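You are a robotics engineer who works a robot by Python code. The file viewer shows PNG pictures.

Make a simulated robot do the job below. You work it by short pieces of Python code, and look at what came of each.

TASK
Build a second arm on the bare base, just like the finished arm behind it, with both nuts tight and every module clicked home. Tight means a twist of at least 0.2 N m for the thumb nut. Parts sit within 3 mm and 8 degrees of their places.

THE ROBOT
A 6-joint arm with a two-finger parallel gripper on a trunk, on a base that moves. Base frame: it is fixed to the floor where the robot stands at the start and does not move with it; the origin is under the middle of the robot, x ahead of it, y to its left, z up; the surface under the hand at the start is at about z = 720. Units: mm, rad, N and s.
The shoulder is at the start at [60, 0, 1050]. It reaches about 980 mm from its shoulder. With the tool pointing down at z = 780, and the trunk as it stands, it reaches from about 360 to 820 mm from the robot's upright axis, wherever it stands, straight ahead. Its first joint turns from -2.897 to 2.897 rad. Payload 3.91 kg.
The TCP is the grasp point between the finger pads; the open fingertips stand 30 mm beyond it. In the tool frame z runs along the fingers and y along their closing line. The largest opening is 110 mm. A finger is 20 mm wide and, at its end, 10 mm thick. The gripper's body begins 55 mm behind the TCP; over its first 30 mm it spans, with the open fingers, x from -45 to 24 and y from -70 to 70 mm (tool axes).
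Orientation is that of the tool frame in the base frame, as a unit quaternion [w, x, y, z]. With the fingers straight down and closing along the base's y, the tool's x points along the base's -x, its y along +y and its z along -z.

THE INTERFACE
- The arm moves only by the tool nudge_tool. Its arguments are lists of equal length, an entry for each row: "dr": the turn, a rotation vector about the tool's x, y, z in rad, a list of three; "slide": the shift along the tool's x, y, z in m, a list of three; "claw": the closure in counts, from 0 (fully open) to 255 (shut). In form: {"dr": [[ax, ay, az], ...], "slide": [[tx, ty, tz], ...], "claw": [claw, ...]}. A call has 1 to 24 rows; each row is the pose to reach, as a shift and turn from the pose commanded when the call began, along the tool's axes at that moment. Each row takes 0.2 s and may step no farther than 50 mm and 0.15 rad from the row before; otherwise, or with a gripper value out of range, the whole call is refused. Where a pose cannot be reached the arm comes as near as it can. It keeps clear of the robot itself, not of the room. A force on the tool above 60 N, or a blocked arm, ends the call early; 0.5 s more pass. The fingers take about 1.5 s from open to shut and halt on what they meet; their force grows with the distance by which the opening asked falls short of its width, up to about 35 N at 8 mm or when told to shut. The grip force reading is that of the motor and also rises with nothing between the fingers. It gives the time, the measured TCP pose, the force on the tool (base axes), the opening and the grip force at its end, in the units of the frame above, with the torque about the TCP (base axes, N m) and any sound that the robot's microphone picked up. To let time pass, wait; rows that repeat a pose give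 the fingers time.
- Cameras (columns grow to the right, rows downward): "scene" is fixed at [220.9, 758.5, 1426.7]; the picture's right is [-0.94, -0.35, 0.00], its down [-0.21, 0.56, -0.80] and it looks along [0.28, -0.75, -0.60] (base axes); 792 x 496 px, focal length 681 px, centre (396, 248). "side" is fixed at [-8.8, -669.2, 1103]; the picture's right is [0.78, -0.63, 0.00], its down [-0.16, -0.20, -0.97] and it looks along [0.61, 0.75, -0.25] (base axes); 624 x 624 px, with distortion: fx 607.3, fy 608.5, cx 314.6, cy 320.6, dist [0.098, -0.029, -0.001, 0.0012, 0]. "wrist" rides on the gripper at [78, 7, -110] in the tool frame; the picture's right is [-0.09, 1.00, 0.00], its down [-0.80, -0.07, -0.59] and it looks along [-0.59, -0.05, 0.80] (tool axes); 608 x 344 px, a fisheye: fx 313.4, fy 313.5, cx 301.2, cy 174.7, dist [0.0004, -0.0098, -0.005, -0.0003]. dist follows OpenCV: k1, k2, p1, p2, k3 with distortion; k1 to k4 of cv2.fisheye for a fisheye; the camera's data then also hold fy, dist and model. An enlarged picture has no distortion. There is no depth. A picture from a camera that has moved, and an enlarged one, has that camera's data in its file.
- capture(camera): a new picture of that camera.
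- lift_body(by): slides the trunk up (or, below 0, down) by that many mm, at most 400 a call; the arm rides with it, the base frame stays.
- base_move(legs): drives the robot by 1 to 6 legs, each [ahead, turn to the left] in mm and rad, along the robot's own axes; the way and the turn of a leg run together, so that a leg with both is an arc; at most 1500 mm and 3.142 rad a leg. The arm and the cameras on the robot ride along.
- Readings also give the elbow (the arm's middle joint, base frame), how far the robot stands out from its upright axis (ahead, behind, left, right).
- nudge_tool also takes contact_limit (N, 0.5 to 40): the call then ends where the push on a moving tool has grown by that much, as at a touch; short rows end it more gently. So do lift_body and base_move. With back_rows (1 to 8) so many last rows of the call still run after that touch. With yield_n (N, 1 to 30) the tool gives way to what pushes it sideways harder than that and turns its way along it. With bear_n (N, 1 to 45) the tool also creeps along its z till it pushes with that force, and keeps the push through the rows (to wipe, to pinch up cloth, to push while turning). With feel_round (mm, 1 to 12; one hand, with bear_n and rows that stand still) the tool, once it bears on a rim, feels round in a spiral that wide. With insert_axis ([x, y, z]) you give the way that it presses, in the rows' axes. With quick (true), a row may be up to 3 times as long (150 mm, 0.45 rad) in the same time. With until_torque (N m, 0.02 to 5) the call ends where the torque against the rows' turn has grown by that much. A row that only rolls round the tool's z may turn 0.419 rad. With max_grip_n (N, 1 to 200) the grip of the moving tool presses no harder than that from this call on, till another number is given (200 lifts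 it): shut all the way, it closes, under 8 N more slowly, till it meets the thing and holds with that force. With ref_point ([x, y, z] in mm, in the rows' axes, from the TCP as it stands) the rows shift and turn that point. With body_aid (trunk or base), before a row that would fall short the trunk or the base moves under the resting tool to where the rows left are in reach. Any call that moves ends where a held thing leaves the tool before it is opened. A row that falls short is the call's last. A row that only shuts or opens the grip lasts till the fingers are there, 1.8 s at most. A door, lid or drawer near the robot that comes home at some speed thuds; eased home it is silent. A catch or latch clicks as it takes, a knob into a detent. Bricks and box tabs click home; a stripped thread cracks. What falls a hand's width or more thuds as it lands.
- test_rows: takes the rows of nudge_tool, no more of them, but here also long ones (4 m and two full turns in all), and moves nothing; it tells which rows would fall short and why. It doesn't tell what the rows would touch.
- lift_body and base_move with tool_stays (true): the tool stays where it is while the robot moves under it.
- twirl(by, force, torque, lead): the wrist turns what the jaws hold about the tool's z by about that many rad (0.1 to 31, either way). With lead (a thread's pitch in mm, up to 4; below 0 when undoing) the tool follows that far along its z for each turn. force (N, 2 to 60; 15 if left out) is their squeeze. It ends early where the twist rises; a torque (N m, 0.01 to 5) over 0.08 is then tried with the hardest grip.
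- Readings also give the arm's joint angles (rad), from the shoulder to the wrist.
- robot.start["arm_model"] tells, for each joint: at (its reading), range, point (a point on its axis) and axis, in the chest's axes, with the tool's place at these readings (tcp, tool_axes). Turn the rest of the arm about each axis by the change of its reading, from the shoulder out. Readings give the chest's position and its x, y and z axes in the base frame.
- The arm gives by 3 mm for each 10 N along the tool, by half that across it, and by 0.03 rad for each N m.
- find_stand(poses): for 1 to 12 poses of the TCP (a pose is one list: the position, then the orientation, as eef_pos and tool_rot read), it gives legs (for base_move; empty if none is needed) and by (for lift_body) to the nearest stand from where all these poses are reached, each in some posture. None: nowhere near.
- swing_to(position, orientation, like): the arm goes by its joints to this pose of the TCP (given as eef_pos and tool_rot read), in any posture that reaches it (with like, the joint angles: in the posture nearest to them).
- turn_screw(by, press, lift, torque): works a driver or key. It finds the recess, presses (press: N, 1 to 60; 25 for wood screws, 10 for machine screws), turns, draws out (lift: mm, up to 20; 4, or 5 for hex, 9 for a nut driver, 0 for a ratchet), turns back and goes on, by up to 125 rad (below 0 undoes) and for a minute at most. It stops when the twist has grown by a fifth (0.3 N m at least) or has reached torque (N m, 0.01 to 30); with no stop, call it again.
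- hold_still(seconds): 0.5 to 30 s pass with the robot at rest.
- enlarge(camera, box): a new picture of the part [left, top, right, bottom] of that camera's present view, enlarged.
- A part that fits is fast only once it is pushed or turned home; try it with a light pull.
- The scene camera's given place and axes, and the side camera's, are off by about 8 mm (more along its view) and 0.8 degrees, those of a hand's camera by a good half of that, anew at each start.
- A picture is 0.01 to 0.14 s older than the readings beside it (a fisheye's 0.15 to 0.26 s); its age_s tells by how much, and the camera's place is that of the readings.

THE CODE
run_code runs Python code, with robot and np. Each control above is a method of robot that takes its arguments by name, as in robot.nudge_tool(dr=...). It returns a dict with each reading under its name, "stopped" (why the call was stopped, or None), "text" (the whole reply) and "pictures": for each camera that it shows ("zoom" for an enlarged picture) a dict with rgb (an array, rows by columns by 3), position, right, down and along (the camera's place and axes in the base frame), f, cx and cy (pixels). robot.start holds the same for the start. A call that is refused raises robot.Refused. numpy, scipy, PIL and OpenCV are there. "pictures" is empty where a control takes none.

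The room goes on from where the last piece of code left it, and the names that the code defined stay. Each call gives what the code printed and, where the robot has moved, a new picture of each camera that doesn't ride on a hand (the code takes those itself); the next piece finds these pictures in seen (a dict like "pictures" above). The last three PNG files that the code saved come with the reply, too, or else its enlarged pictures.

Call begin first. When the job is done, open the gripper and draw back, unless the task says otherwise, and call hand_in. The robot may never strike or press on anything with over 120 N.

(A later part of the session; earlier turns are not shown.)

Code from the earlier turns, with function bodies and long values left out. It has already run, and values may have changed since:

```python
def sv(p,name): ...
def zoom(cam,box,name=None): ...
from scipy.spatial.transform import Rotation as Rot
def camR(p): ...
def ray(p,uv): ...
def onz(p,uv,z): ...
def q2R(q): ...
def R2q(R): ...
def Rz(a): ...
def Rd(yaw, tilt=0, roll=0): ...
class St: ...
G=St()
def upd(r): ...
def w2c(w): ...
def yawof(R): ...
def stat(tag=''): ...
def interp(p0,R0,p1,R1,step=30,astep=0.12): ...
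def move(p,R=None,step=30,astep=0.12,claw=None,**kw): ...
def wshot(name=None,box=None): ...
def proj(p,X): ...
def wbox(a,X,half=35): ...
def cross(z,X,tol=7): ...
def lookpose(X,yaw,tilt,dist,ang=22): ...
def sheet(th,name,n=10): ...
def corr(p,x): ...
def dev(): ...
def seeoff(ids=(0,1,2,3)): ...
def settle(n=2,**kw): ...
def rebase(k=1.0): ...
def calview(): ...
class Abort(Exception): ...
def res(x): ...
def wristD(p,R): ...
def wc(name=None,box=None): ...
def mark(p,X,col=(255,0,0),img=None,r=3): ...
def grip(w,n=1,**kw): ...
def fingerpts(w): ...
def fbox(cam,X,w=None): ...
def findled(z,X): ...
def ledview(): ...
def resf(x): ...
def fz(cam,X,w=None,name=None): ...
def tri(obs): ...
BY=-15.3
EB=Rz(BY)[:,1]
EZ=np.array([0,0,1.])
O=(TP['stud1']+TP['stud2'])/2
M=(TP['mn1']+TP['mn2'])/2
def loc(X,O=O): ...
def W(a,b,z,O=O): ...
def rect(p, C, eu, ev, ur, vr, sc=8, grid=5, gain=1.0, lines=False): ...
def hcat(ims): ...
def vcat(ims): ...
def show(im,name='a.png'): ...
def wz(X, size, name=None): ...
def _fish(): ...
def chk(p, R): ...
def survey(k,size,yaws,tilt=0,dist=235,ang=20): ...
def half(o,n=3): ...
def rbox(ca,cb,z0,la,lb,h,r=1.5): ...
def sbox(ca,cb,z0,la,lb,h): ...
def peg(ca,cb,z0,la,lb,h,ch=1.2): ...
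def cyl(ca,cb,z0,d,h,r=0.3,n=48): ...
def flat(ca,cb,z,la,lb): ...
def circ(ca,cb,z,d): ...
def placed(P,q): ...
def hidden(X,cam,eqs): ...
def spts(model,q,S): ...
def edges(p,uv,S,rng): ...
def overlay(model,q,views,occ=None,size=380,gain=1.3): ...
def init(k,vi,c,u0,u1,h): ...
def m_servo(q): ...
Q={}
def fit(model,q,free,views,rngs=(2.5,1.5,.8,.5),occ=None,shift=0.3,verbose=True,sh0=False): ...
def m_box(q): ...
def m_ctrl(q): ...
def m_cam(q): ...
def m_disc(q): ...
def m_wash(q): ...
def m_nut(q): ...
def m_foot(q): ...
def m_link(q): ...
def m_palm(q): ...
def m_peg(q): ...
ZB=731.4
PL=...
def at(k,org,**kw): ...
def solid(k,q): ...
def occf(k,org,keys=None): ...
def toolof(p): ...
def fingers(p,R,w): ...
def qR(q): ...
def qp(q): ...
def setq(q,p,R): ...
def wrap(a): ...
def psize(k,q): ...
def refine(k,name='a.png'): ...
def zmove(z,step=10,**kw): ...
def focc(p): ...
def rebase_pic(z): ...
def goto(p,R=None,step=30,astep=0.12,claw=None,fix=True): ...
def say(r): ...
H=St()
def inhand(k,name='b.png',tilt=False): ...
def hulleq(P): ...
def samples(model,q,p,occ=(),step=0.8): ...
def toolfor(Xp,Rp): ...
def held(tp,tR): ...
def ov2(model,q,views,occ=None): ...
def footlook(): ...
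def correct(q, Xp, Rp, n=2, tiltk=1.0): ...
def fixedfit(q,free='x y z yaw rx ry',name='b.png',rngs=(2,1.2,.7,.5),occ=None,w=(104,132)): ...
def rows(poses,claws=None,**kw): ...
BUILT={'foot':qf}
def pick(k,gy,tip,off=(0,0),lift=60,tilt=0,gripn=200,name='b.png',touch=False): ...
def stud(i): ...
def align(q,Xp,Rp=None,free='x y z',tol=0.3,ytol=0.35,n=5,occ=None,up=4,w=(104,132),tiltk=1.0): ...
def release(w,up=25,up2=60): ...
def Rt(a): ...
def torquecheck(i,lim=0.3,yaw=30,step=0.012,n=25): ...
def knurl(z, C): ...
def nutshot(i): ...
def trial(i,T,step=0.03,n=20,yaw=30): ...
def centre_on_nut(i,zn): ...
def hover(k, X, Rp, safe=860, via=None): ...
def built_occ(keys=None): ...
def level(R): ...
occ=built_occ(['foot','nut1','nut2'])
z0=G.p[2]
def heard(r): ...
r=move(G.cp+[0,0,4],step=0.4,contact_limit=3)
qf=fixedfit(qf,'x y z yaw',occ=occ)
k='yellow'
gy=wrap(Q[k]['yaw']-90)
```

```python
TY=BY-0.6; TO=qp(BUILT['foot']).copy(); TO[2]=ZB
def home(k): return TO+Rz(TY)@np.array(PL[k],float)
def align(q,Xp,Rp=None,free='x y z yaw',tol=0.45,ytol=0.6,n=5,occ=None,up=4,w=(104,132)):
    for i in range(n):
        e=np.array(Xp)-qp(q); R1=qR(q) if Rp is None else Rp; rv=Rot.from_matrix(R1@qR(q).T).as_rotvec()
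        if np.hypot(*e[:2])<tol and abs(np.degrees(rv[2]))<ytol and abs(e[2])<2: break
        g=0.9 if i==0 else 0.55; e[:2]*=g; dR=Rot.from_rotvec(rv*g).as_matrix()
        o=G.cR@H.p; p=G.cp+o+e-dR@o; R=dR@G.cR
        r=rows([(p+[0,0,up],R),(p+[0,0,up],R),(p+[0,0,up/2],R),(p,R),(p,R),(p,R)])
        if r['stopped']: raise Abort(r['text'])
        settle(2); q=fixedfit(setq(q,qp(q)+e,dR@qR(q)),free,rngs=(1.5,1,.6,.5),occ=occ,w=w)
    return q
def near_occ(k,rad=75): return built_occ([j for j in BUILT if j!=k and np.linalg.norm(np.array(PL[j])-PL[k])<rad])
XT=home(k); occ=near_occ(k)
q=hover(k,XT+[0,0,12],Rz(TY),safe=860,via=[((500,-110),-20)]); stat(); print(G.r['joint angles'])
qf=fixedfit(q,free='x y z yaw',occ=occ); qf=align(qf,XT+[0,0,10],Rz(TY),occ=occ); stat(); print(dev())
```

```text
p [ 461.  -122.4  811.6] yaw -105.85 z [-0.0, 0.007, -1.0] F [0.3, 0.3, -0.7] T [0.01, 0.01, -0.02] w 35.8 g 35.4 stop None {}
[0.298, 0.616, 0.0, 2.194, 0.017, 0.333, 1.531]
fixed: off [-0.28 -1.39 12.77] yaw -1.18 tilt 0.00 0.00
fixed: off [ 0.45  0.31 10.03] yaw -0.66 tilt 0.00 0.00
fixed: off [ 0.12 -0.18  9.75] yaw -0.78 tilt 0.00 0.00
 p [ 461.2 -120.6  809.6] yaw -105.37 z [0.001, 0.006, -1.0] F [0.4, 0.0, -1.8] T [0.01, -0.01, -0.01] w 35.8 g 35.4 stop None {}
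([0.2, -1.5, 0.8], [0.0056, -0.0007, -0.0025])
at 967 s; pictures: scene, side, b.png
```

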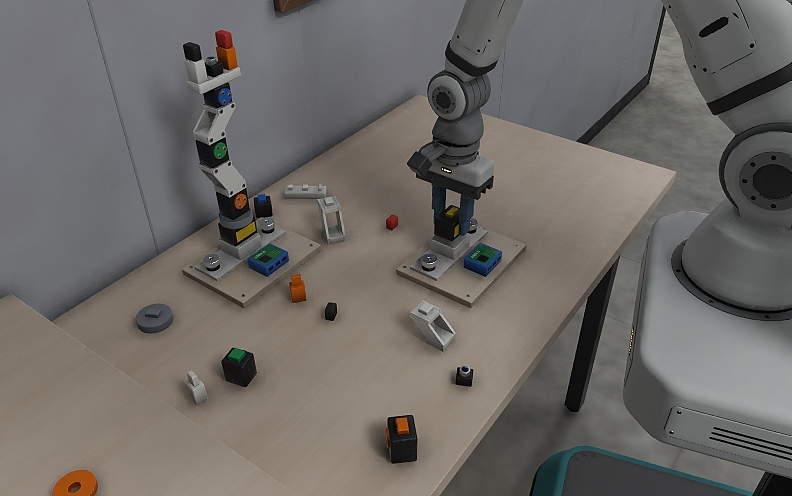

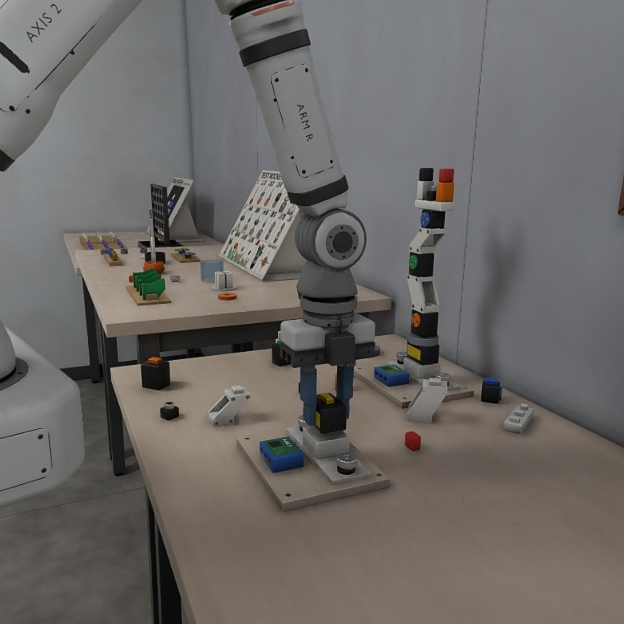

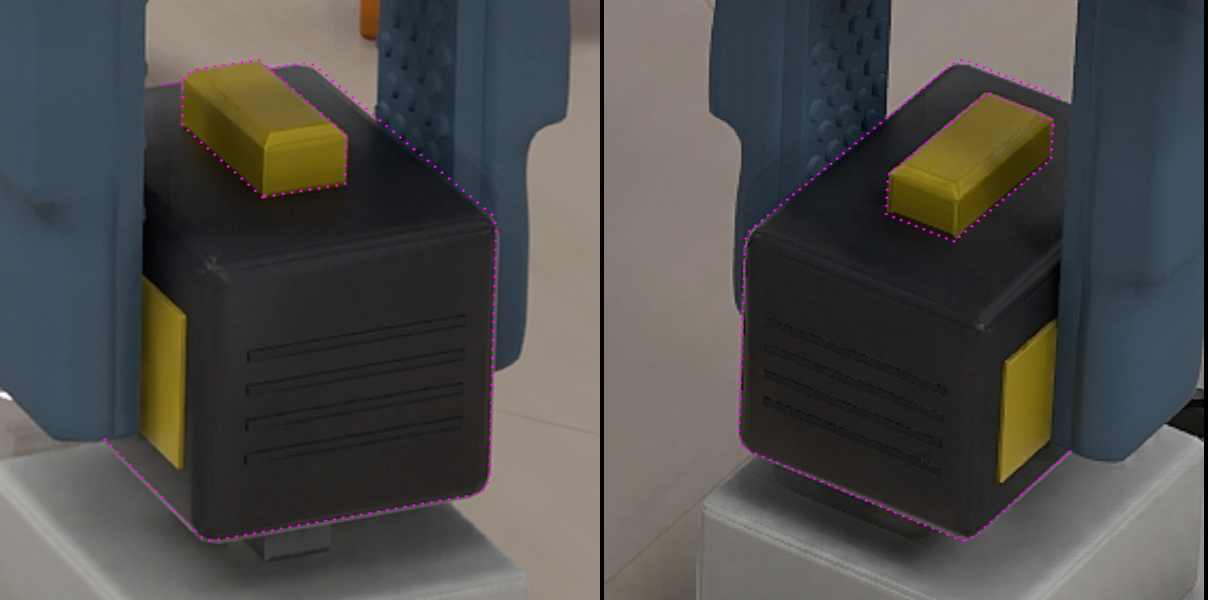

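```python
def push(k,qf,XT,occ,lims=(6,12),free='x y z yaw',pull=2.5,name='b.png'):
    snap=False
    for lim in lims:
        gap=qf['z']-XT[2]; z0=G.p[2]; n=max(gap,0)+lim*0.3+2.5
        r=move(G.cp+[0,0,-n],step=0.8,contact_limit=lim); h=heard(r); r2=settle(3); h+=heard(r2); snap|=any('snap' in x or 'click' in x for x in h)
        print('push',lim,'dz %.1f'%(G.p[2]-z0),'stopped' if r['stopped'] else 'NOT stopped',h,r2.get('mean force'),r2['wrist_torque'])
        dz=np.clip(G.p[2]-z0,-gap,0) if not snap else -gap
        qf=fixedfit(setq(qf,qp(qf)+[0,0,dz],qR(qf)),free,occ=occ,name=name)
        if qf['z']-XT[2]>3 and not snap: print('BLOCKED'); return qf,False
    if snap and pull:
        r=move(G.cp+[0,0,3.6],step=0.4,contact_limit=pull); r2=settle(3); print('pull','held' if r['stopped'] else 'CAME UP',heard(r),r2.get('mean force'))
        q2=fixedfit(qf,free,occ=occ,name=name); 
        return q2,bool(r['stopped']) and abs(q2['z']-qf['z'])<0.6
    return qf,False
qf,ok=push(k,qf,XT,occ); print(ok)
```

```text
STOP stopped in row 16: the force on the tool changed by as much as was asked; the commanded pose now lies on the row's line, as far along as the tool got
push 6 dz -9.6 stopped ['heard: snap'] [-0.54, 0.33, 0.18] [0.0, 0.03, 0.04]
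fixed: off [-0.14 -0.11  0.73] yaw -0.32 tilt 0.00 0.00
STOP stopped in row 8: the force on the tool changed by as much as was asked; the commanded pose now lies on the row's line, as far along as the tool got
push 12 dz 0.0 stopped [] [-1.92, -0.87, 0.59] [-0.06, 0.0, 0.03]
fixed: off [-0.13 -0.12  0.74] yaw -0.32 tilt 0.00 0.00
STOP stopped in row 3: the force on the tool changed by as much as was asked; the commanded pose now lies on the row's line, as far along as the tool got
pull held [] [-0.49, 0.06, 0.83]
fixed: off [-0.13 -0.13  0.76] yaw -0.35 tilt 0.00 0.00
True
at 976 s; pictures: scene, side, b.png
```

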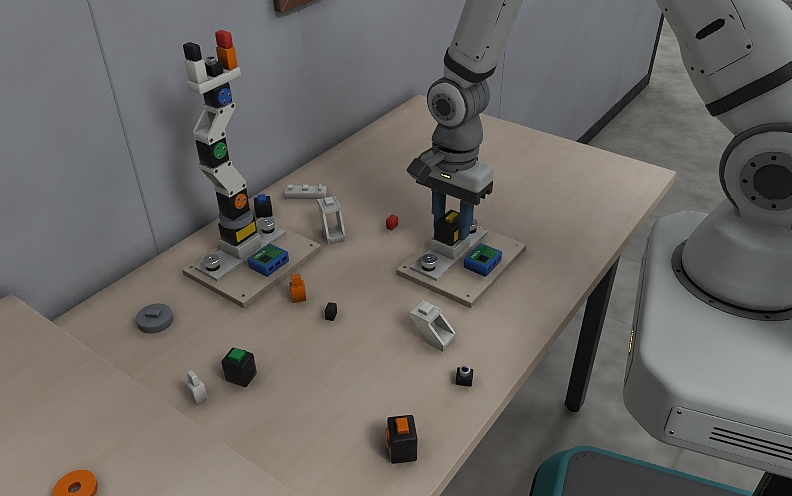

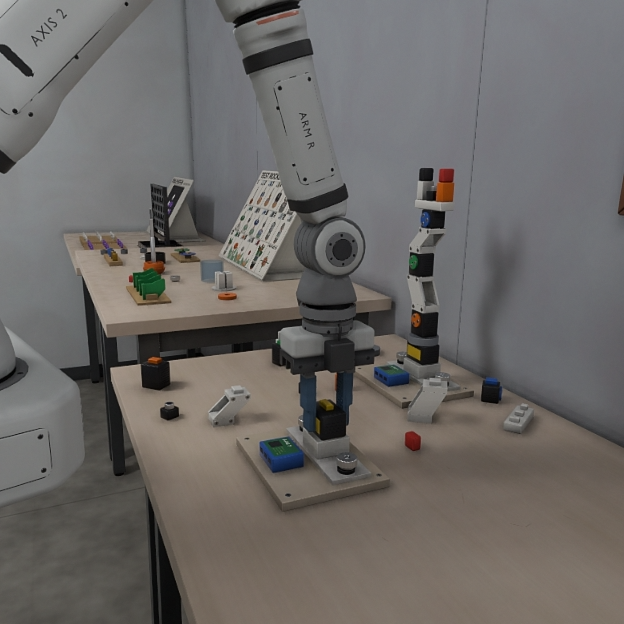

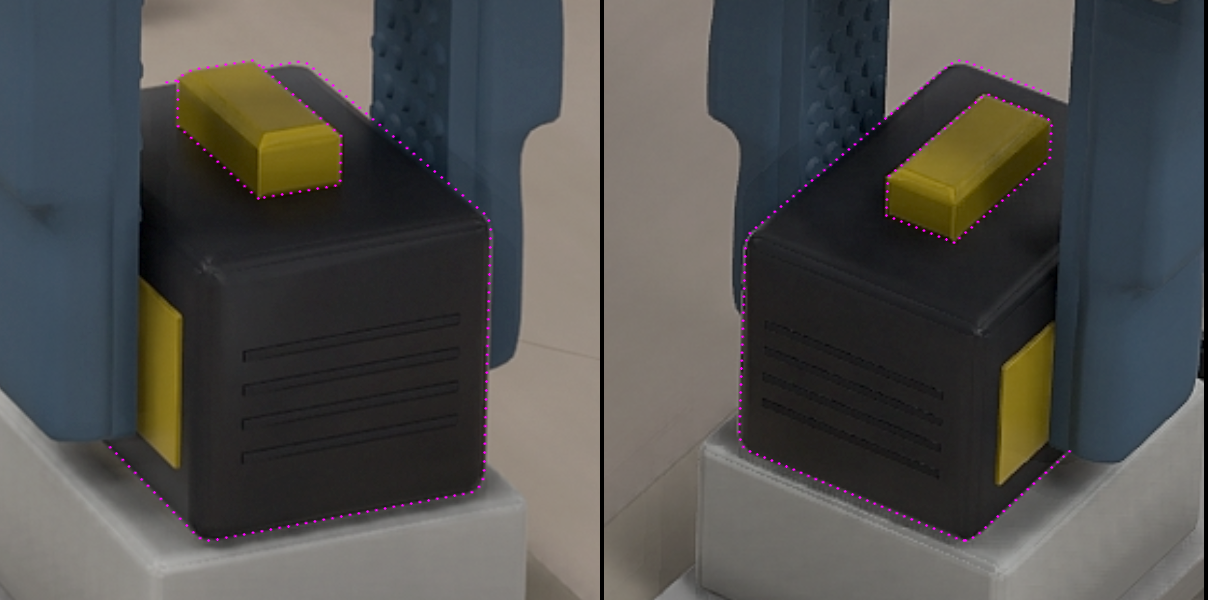

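```python
release(47,up=35,up2=60); goto([560,60,900],Rd(0))
BUILT[k]=fixedfit(qf,'x y z yaw',occ=occ,name='b.png')
def seam(k,n=1,cam='side',w=104,span=(70,36)):
    ims=[]
    for org,yw in((O,TY),(M,BY)):
        C=W(PL[k][0],PL[k][1],ZB+PL[k][2],org); z=fz(cam,C,w if cam=='side' else 132); d=z['position']-C; d/=np.linalg.norm(d); eu=np.cross(EZ,d); eu/=np.linalg.norm(eu)
        ims.append(rect(z,C,eu,np.cross(d,eu),(-span[0]/2,span[0]/2),(-span[1]/2,span[1]/2),sc=10,grid=0,gain=1.5))
    return hcat(ims)
show(vcat([seam('yellow'),seam('ctrl')]),'a.png')
```

```text
fixed: off [-0.05  0.02  0.62] yaw 0.10 tilt 0.00 0.00
at 984 s; pictures: scene, side, b.png, a.png
```

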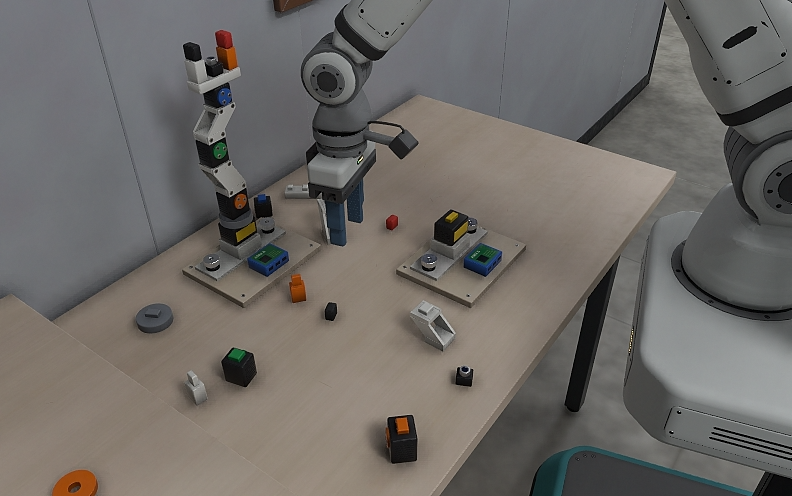

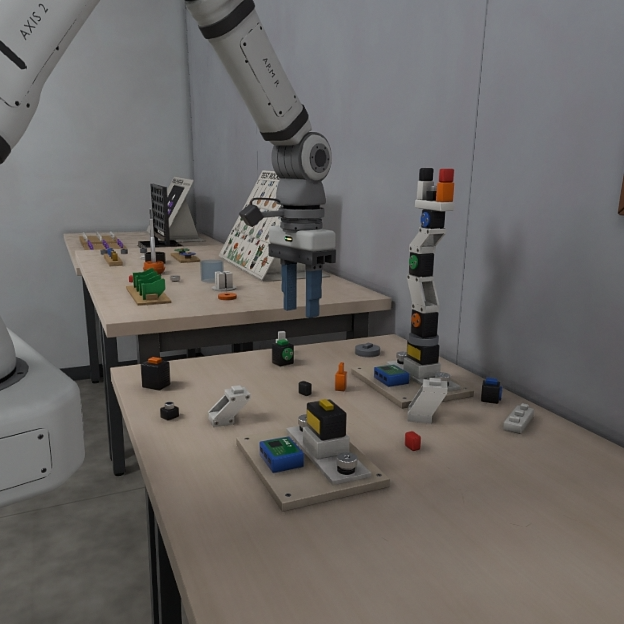

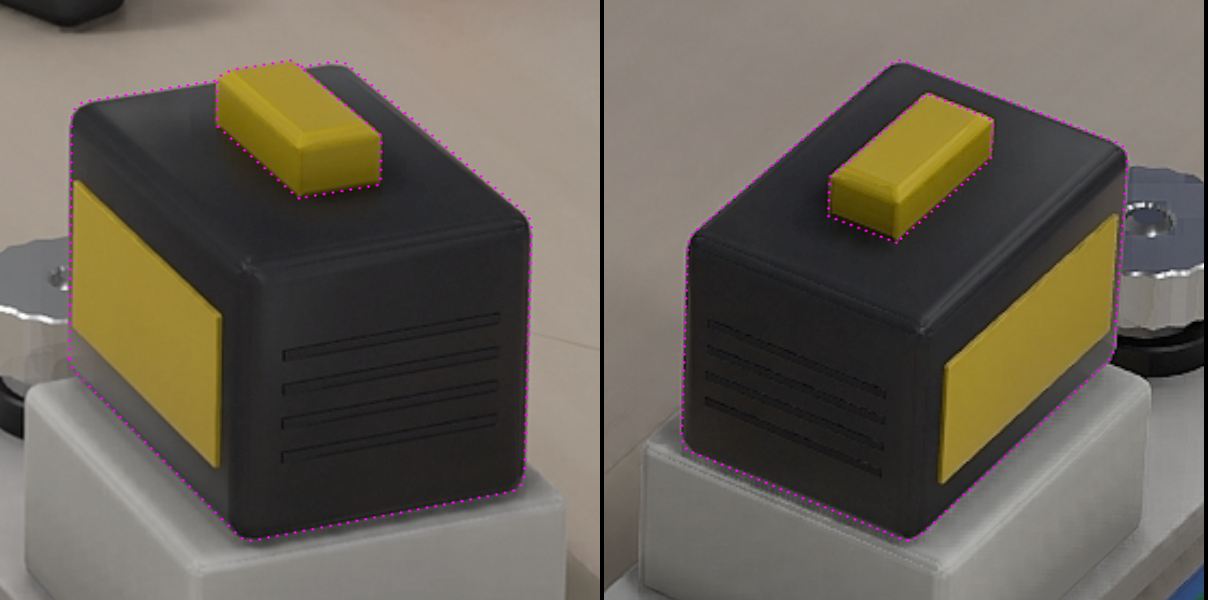

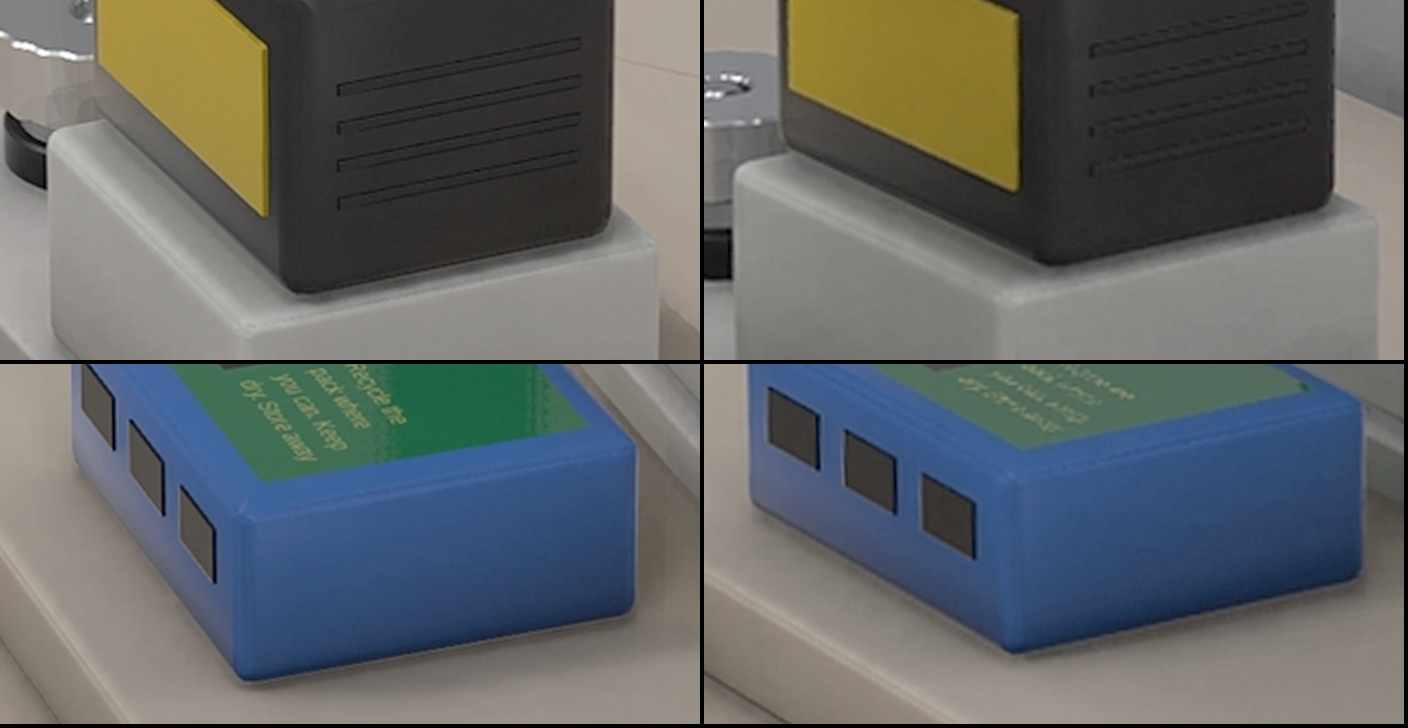

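```python
H.k='foot'; q=dict(BUILT['foot']); q['rx']=q['ry']=0; BUILT['foot']=fixedfit(q,w=(130,140),free='x y z yaw',name=None,occ=built_occ(['nut1','nut2','wash1','wash2','yellow','ctrl']))
k='disc'; gy=Q[k]['yaw']-90; TL=-12
R=Rd(gy,TL); X=qp(Q[k])+[0,0,4.5]-30*R[:,2]; top=X-R[:,2]*55; print(wristD(X,R),wristD(top,R),chk(X,R),chk(top,R))
goto([640,160,870],R,claw=w2c(66)); goto(top+[-30,-6,25]); goto(top); print(G.r['joint angles'])
q,z=refine(k,'a.png')
```

```text
fixed: off [-0.23  0.24  0.55] yaw -0.66 tilt 0.00 0.00
742.9444725292472 726.5162556672874 61.74124579164648 56.51435646971768
[-0.232, 1.203, 0.0, 0.887, 0.002, 0.841, 0.019]
disc refined [825.62 181.07 719.4 ] d [-0.46  0.39] yaw 102.07 d 0.17
at 990 s; pictures: scene, side, a.png
```

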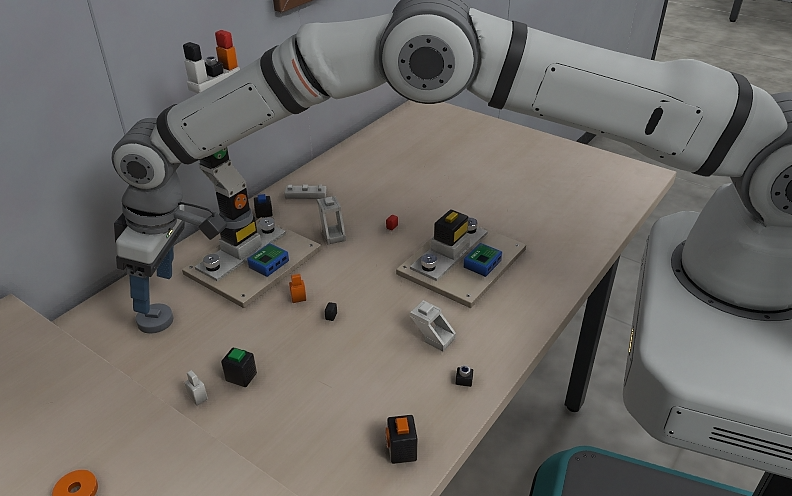

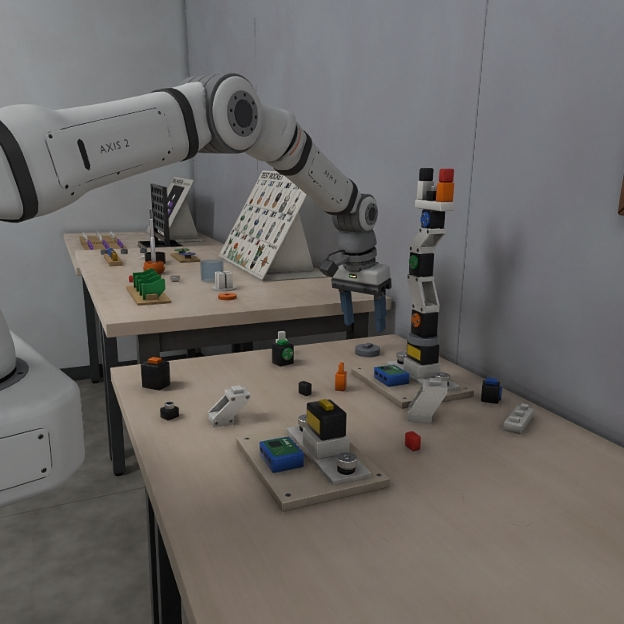

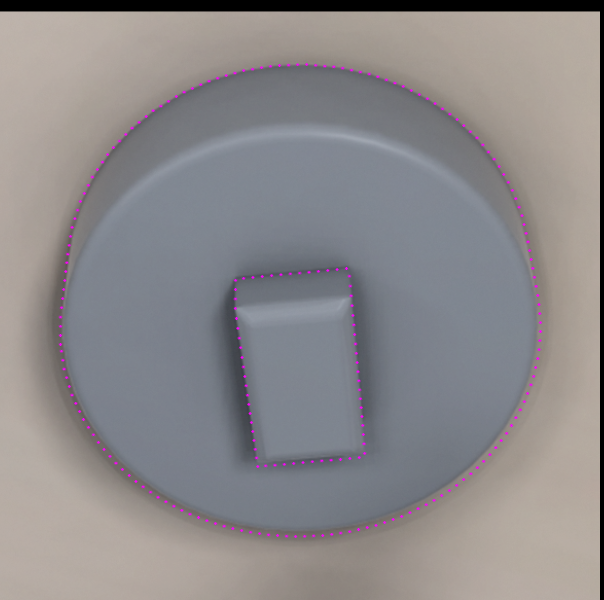

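```python
TY=BY-0.4; Q['disc'].update(h=13.6,d=51.7)
q,z=pick(k,gy,4.5,tilt=TL,name='a.png',lift=50)
H.R=Rd(0,TL).T@level(Rd(0,TL)@H.R)
move([700,165,850]); move([620,120,890])
XT=home(k); occ=near_occ(k)
p,R=toolfor(XT+[0,0,12],Rz(TY+180)); print(yawof(R))
q=hover(k,XT+[0,0,12],Rz(TY+180),safe=890); stat(); print(G.r['joint angles'])
qf=fixedfit(q,free='x y z yaw rx ry',occ=occ)
```

```text
disc refined [825.53 181.04 719.4 ] d [-0.56  0.37] yaw 102.05 d 0.15
disc refined [826.27 179.26 719.4 ] d [ 0.19 -1.42] yaw 102.13 d 0.23
lateral fix [  2.55   1.64 -11.67]
Traceback (most recent call last):
  File "code64", line 3, in <module>
    q,z=pick(k,gy,4.5,tilt=TL,name='a.png',lift=50)
        ~~~~^^^^^^^^^^^^^^^^^^^^^^^^^^^^^^^^^^^^^^^
  File "code35", line 9, in pick
    if np.linalg.norm(d)>4: raise Abort('large fix')
                            ^^^^^^^^^^^^^^^^^^^^^^^^
Abort: large fix
at 993 s; pictures: scene, side, 1470_zoom.png, 1474_zoom.png
```

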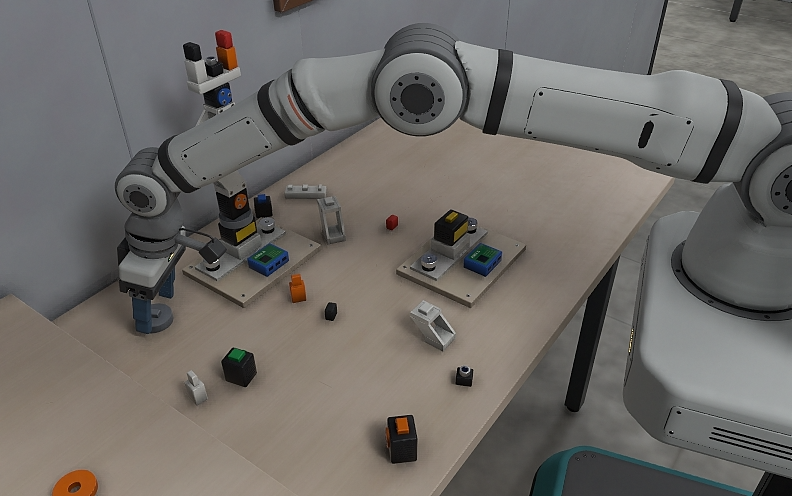

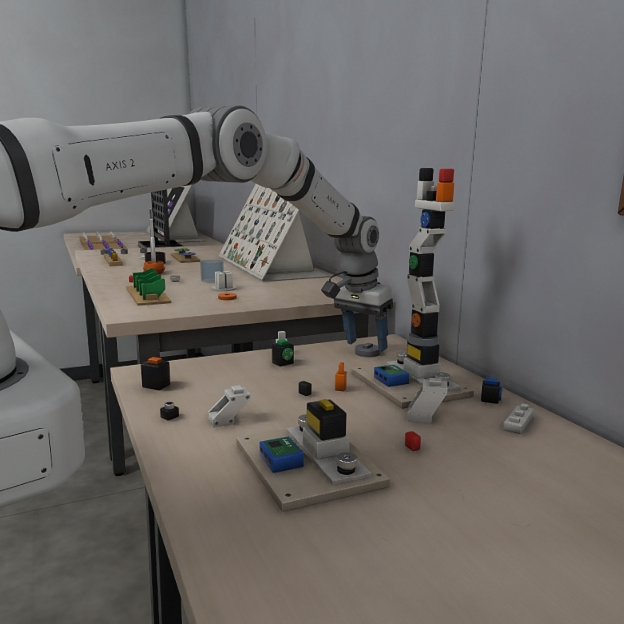

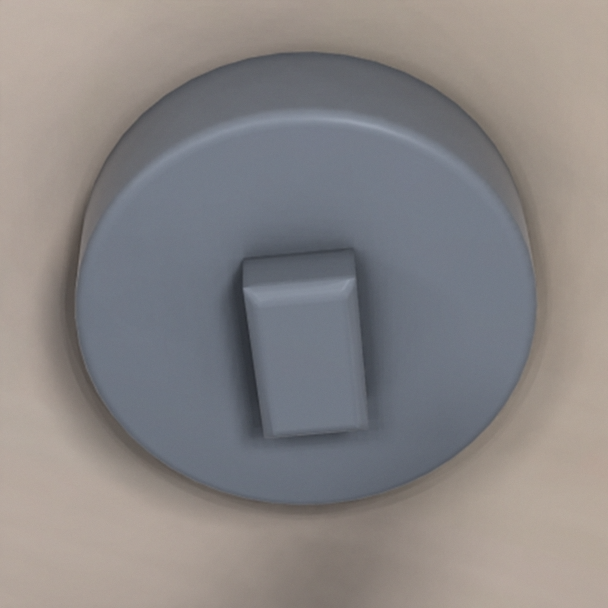

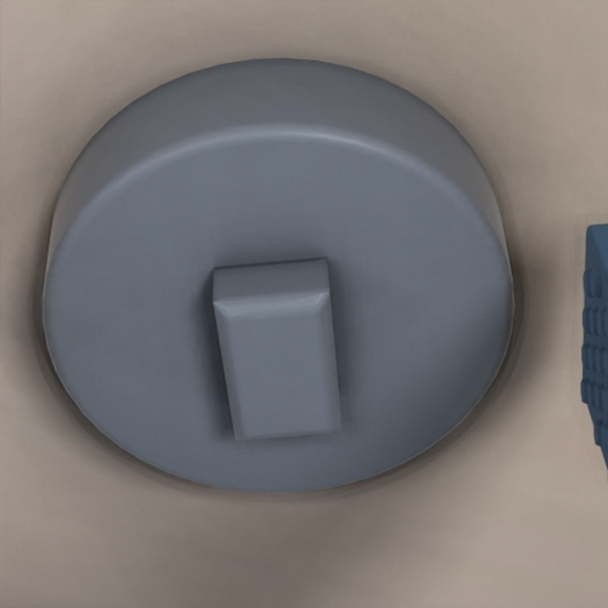

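```python
def pick(k,gy,tip,off=(0,0),lift=60,tilt=0,gripn=200,name='b.png',touch=False):
    q,z=refine(k,None); rebase_pic(z); R=Rd(gy+wrap(q['yaw']-Q[k]['yaw']),tilt)
    X=qp(q)+Rz(q['yaw'])@[off[0],off[1],tip]-30*R[:,2]
    top=X-R[:,2]*((G.cp[2]-X[2])/-R[2,2]); move(top,R); mid=X-R[:,2]*12; r=move(mid,R,step=8)
    if r['stopped']: raise Abort(r['text'])
    settle(); q,z=refine(k,None); tp,tR=toolof(z); X2=qp(q)+Rz(q['yaw'])@[off[0],off[1],tip]-30*tR[:,2]; d=X2-tp; d-=tR[:,2]*(d@tR[:,2]); d*=0.7
    print('lateral fix',d); X=X+d
    if np.linalg.norm(d)>3: raise Abort('large fix')
    move(mid+d,R)
    if touch:
        r=move(X-[0,0,tip+3],R,step=1.2,contact_limit=3); print('touch at',G.p,r['stopped'] is not None)
        if not r['stopped']: raise Abort('no table')
        move(G.cp+[0,0,tip],None)
    else:
        r=move(X,R,step=3,contact_limit=6)
        if r['stopped']: raise Abort(r['text'])
    settle(); q2,z=refine(k,None); tp,tR=toolof(z); print('part in tool',tR.T@(qp(q2)-tp))
    H.k=k; H.p=tR.T@(qp(q2)-tp); H.R=Rd(yawof(tR),tilt).T@qR(q2); H.tilt=tilt
    r=rows([(G.cp,G.cR)],[255],max_grip_n=gripn); r=settle(3); say(r)
    H.p[1]=-(H.R@np.array([off[0],off[1],0]))[1]
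    r=move(G.cp+[0,0,6],step=2); r=move(G.cp+[0,0,lift-6],step=12); r=settle(3); say(r)
    out=inhand(k,name); H.R=Rd(0,tilt).T@level(Rd(0,tilt)@H.R)
    return out
move(G.cp-G.cR[:,2]*15); settle()
q,z=pick(k,gy,4.5,tilt=TL,name='a.png',lift=50)
move([700,165,850]); move([620,120,890])
XT=home(k); occ=near_occ(k)
p,R=toolfor(XT+[0,0,12],Rz(TY+180)); print(yawof(R))
q=hover(k,XT+[0,0,12],Rz(TY+180),safe=890); stat(); print(G.r['joint angles'])
qf=fixedfit(q,free='x y z yaw rx ry',occ=occ)
```

```text
disc refined [826.83 179.82 719.4 ] d [ 0.75 -0.85] yaw 102.18 d 0.28
disc refined [826.59 180.64 719.4 ] d [ 0.5  -0.04] yaw 102.02 d 0.12
lateral fix [-0.64 -0.66 -0.16]
disc refined [826.58 181.69 719.4 ] d [0.5  1.01] yaw 102.12 d 0.22
part in tool [ 0.73  0.19 33.6 ]
clock: 1000.3 | eef_pos: [819.5, 177.9, 751.6] | force: [0.3, 0.1, 1.5] | mean force: [-0.37, 0.0, 0.85] | wrist_torque: [0.01, -0.01, 0.01] | width: 51.2 | grip_force: 34.5
clock: 1003.1 | eef_pos: [819.5, 177.5, 801.7] | force: [0.4, 0.9, 0.1] | mean force: [-0.03, -0.14, -0.01] | wrist_torque: [-0.01, -0.03, -0.03] | width: 51.2 | grip_force: 34.6
in hand [ 1.29  0.   33.48] moved [-0.56 -0.12] dyaw -0.19 tilt -0.02 0.18
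74.6256832468964
 p [ 459.3 -124.   841.3] yaw 74.38 z [0.057, 0.201, -0.978] F [-0.2, 0.1, -0.7] T [-0.03, 0.01, -0.01] w 51.2 g 34.5 stop None {}
[0.405, 0.56, 0.0, 2.189, 0.483, 0.464, -2.145]
fixed: off [-0.88  1.87 12.57] yaw -0.58 tilt 0.13 -0.19
at 1012 s; pictures: scene, side, a.png, b.png
```

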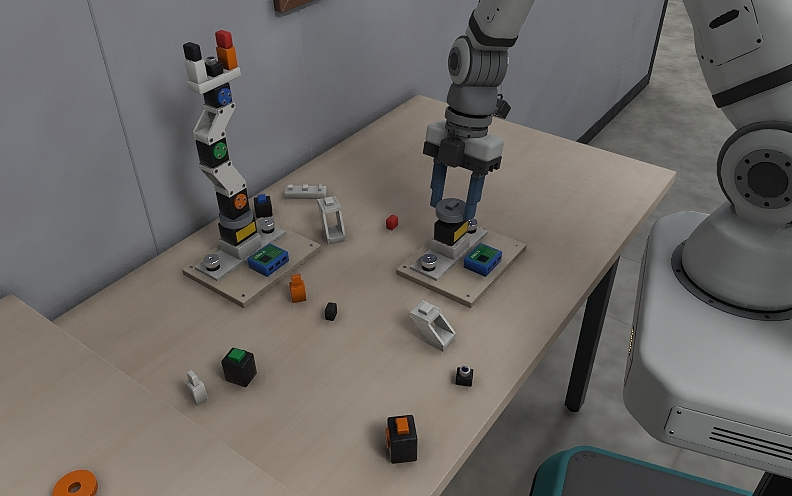

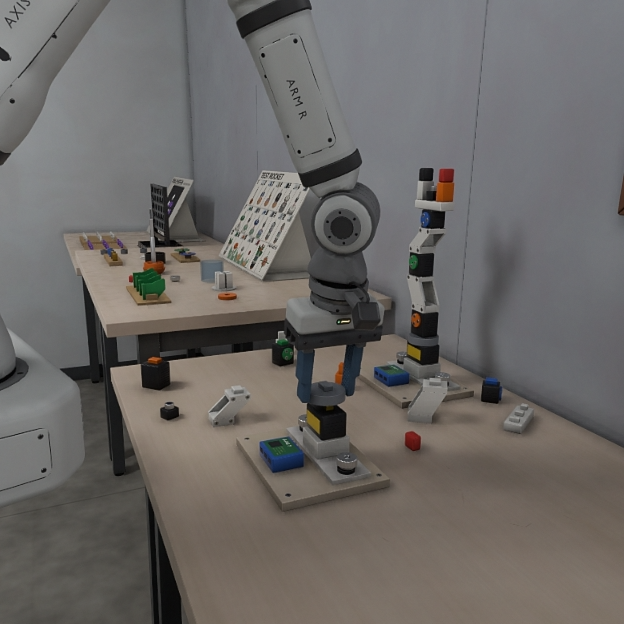

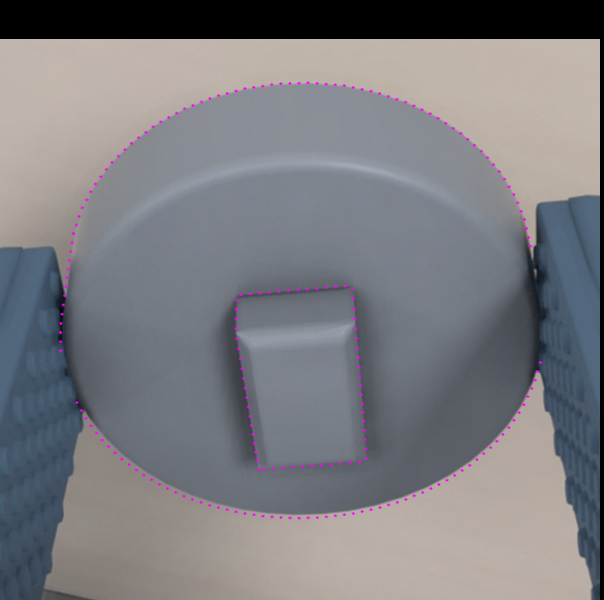

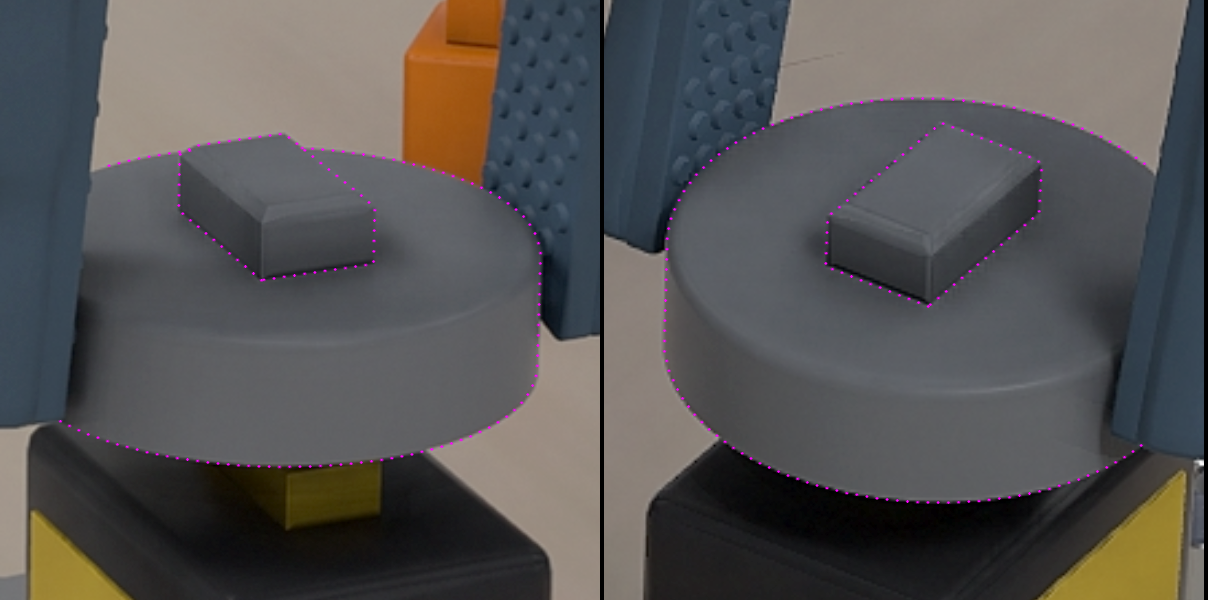

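```python
q=hover(k,XT+[0,0,12],Rz(TY),safe=880,via=[((461,-119),-15)]); stat(); print(G.r['joint angles'])
qf=fixedfit(q,free='x y z yaw',occ=occ); qf=align(qf,XT+[0,0,10.5],Rz(TY),occ=occ)
qf,ok=push(k,qf,XT,occ); print(ok)
```

```text
p [ 462.9 -114.1  839.1] yaw -105.77 z [-0.056, -0.2, -0.978] F [0.1, -0.4, -0.9] T [0.02, -0.02, -0.01] w 51.2 g 35.0 stop None {}
[0.175, 0.564, 0.0, 2.189, -0.487, 0.457, 2.117]
fixed: off [ 0.28 -0.02 10.83] yaw -0.79 tilt 0.00 -0.00
STOP stopped in row 17: the force on the tool changed by as much as was asked; the commanded pose now lies on the row's line, as far along as the tool got
push 6 dz -9.6 stopped ['heard: snap'] [0.2, -0.1, 0.92] [-0.07, 0.09, -0.01]
fixed: off [-0.06 -0.01  0.7 ] yaw -0.72 tilt 0.00 -0.00
STOP stopped in row 7: the force on the tool changed by as much as was asked; the commanded pose now lies on the row's line, as far along as the tool got
push 12 dz 0.0 stopped [] [0.09, -0.36, 0.65] [-0.02, 0.12, -0.01]
fixed: off [-0.1   0.05  0.74] yaw -0.75 tilt 0.00 -0.00
STOP stopped in row 4: the force on the tool changed by as much as was asked; the commanded pose now lies on the row's line, as far along as the tool got
pull held [] [-0.41, 0.13, -2.77]
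fixed: off [-0.08  0.05  0.74] yaw -0.66 tilt 0.00 -0.00
True
at 1032 s; pictures: scene, side, b.png
```

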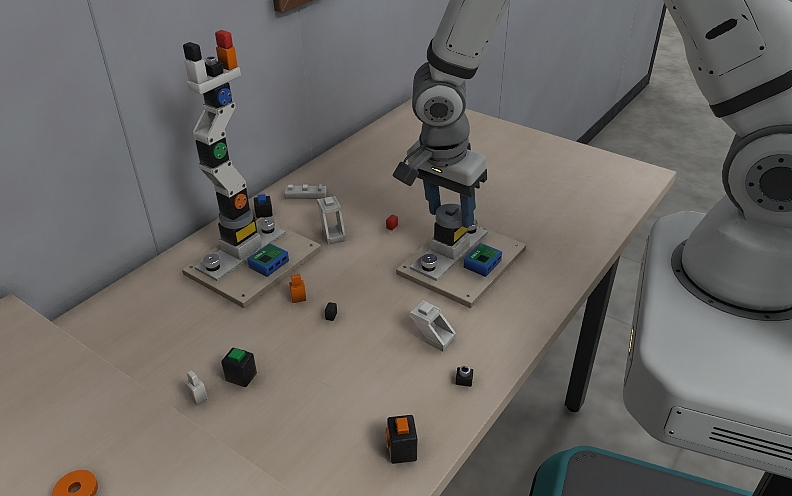

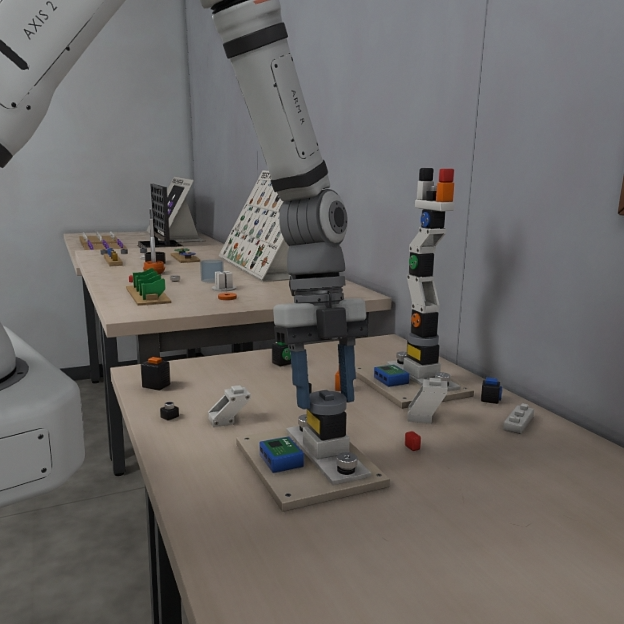

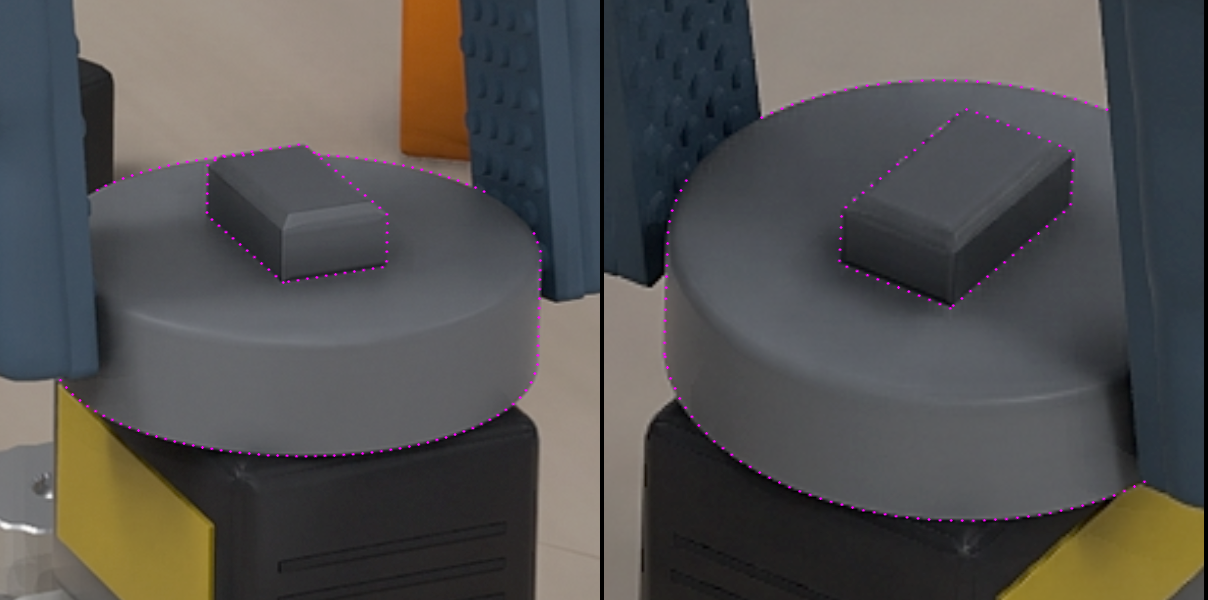

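```python
def done(k,w,up=30,up2=50):
    grip(w); r=move(G.cp-G.cR[:,2]*up,step=5,contact_limit=8)
    if r['stopped']: raise Abort(r['text'])
    goto(G.cp+[0,0,up2]); BUILT[k]=qf
done(k,63); TY=BY-0.6
k='orange'; gy=Q[k]['yaw']+90
goto([460,60,900],Rd(gy),claw=w2c(50)); goto([Q[k]['x'],Q[k]['y'],890]); goto([Q[k]['x'],Q[k]['y'],825]); print(G.r['joint angles'])
q,z=pick(k,gy,10,off=(-1.5,0),name='a.png',lift=80)
```

```text
[-0.663, 0.606, 0.0, 2.145, -0.005, 0.386, 1.751]
orange refined [404.83 267.08 719.4 ] d [ 1.74 -0.14] yaw -152.39 d -0.17
orange refined [402.93 268.03 719.4 ] d [-0.15  0.8 ] yaw -152.68 d -0.46
lateral fix [ 0.6  -0.56 -0.  ]
orange refined [403.53 267.64 719.4 ] d [0.44 0.42] yaw -152.49 d -0.27
part in tool [ 0.31 -1.62 38.9 ]
clock: 1050.3 | eef_pos: [404.1, 266.6, 759.6] | force: [-0.9, 0.3, 0.7] | mean force: [-0.24, 0.23, 0.63] | wrist_torque: [-0.02, -0.02, 0.0] | width: 34.3 | grip_force: 35.4
clock: 1053.9 | eef_pos: [404.2, 267.6, 839.6] | force: [0.3, 0.9, -1.2] | mean force: [-0.03, -0.24, -0.52] | wrist_torque: [-0.01, -0.02, 0.0] | width: 34.3 | grip_force: 35.0
in hand [ 0.13 -1.5  38.9 ] moved [ 0.08 -0.16] dyaw -0.23 tilt -0.10 -0.24
at 1054 s; pictures: scene, side, a.png
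```

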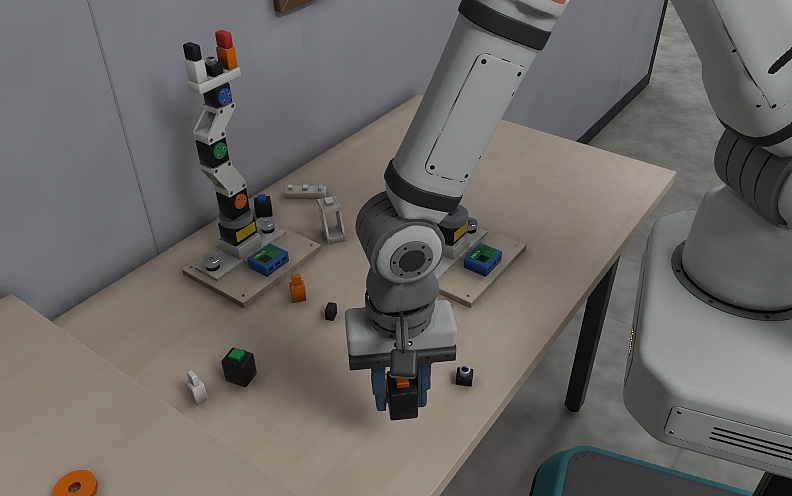

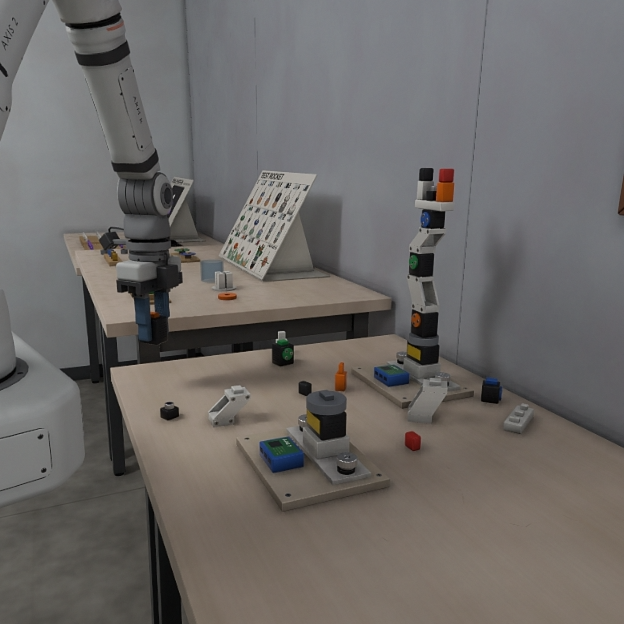

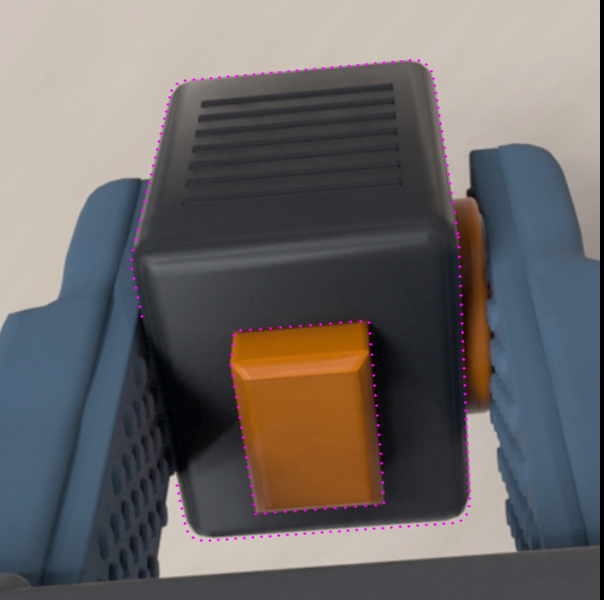

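```python
def hover(k,X,Rp,safe=860,via=None):
    p,R=toolfor(X,Rp); zs=max(safe,p[2]+30)
    if G.cp[2]<zs: move([G.cp[0],G.cp[1],zs])
    for v,y in (via or []): goto([v[0],v[1],zs],None if y is None else Rz(y-yawof(G.cR))@G.cR)
    goto([p[0],p[1],zs],R); move(p+[0,0,12],R,step=15); r=move(p,R,step=4,contact_limit=5)
    if r['stopped']: raise Abort(r['text'])
    settle(); return held(p,R)
def place(k,via=None,safe=900,gap=7,flip=0,dopush=True,free='x y z yaw'):
    global qf,occ,XT
    XT=home(k)+[0,0,0.5]; occ=near_occ(k); Rp=Rz(TY+flip)
    q=hover(k,XT+[0,0,gap+6],Rp,safe=safe,via=via); stat(); print(G.r['joint angles'])
    qf=fixedfit(q,free=free,occ=occ,rngs=(2.5,2,1.2,.7,.5)); qf=align(qf,XT+[0,0,gap+3.5],Rp,occ=occ,free=free)
    e=qp(qf)-XT
    if not dopush or np.hypot(*e[:2])>0.9: print('not pushed',e); return False
    qf,ok=push(k,qf,XT,occ,free=free); print('OK' if ok else 'NOT OK'); return ok
ok=place(k,via=[((470,60),0)])
```

```text
p [ 458.5 -118.7  859.8] yaw 74.06 z [0.005, -0.004, -1.0] F [0.1, -0.9, -0.3] T [-0.01, 0.01, 0.0] w 34.3 g 34.6 stop None {}
[0.29, 0.494, 0.0, 2.208, -0.005, 0.435, -1.578]
fixed: off [-1.78  0.8  13.46] yaw -1.27 tilt 0.00 0.00
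fixed: off [ 0.15  0.57 11.72] yaw -0.79 tilt 0.00 0.00
fixed: off [-0.18 -0.05 10.76] yaw 0.25 tilt 0.00 0.00
fixed: off [ 0.46 -0.74 10.48] yaw -0.84 tilt 0.00 0.00
fixed: off [-0.3  -0.49 11.51] yaw -0.04 tilt 0.00 0.00
fixed: off [-0.12 -0.33 10.84] yaw -1.27 tilt 0.00 0.00
STOP stopped in row 18: the force on the tool changed by as much as was asked; the commanded pose now lies on the row's line, as far along as the tool got
push 6 dz -9.9 stopped ['heard: snap'] [-0.23, -0.14, 1.05] [0.03, 0.0, -0.03]
fixed: off [-0.2   0.03  0.74] yaw -2.11 tilt 0.00 0.00
STOP stopped in row 8: the force on the tool changed by as much as was asked; the commanded pose now lies on the row's line, as far along as the tool got
push 12 dz 0.0 stopped [] [-0.45, -0.11, 0.68] [0.03, -0.01, 0.01]
fixed: off [-0.2   0.03  0.73] yaw -2.11 tilt 0.00 0.00
STOP stopped in row 4: the force on the tool changed by as much as was asked; the commanded pose now lies on the row's line, as far along as the tool got
pull held [] [-0.6, 0.15, 0.46]
fixed: off [-0.19  0.04  0.75] yaw -2.08 tilt 0.00 0.00
OK
at 1083 s; pictures: scene, side, b.png
```

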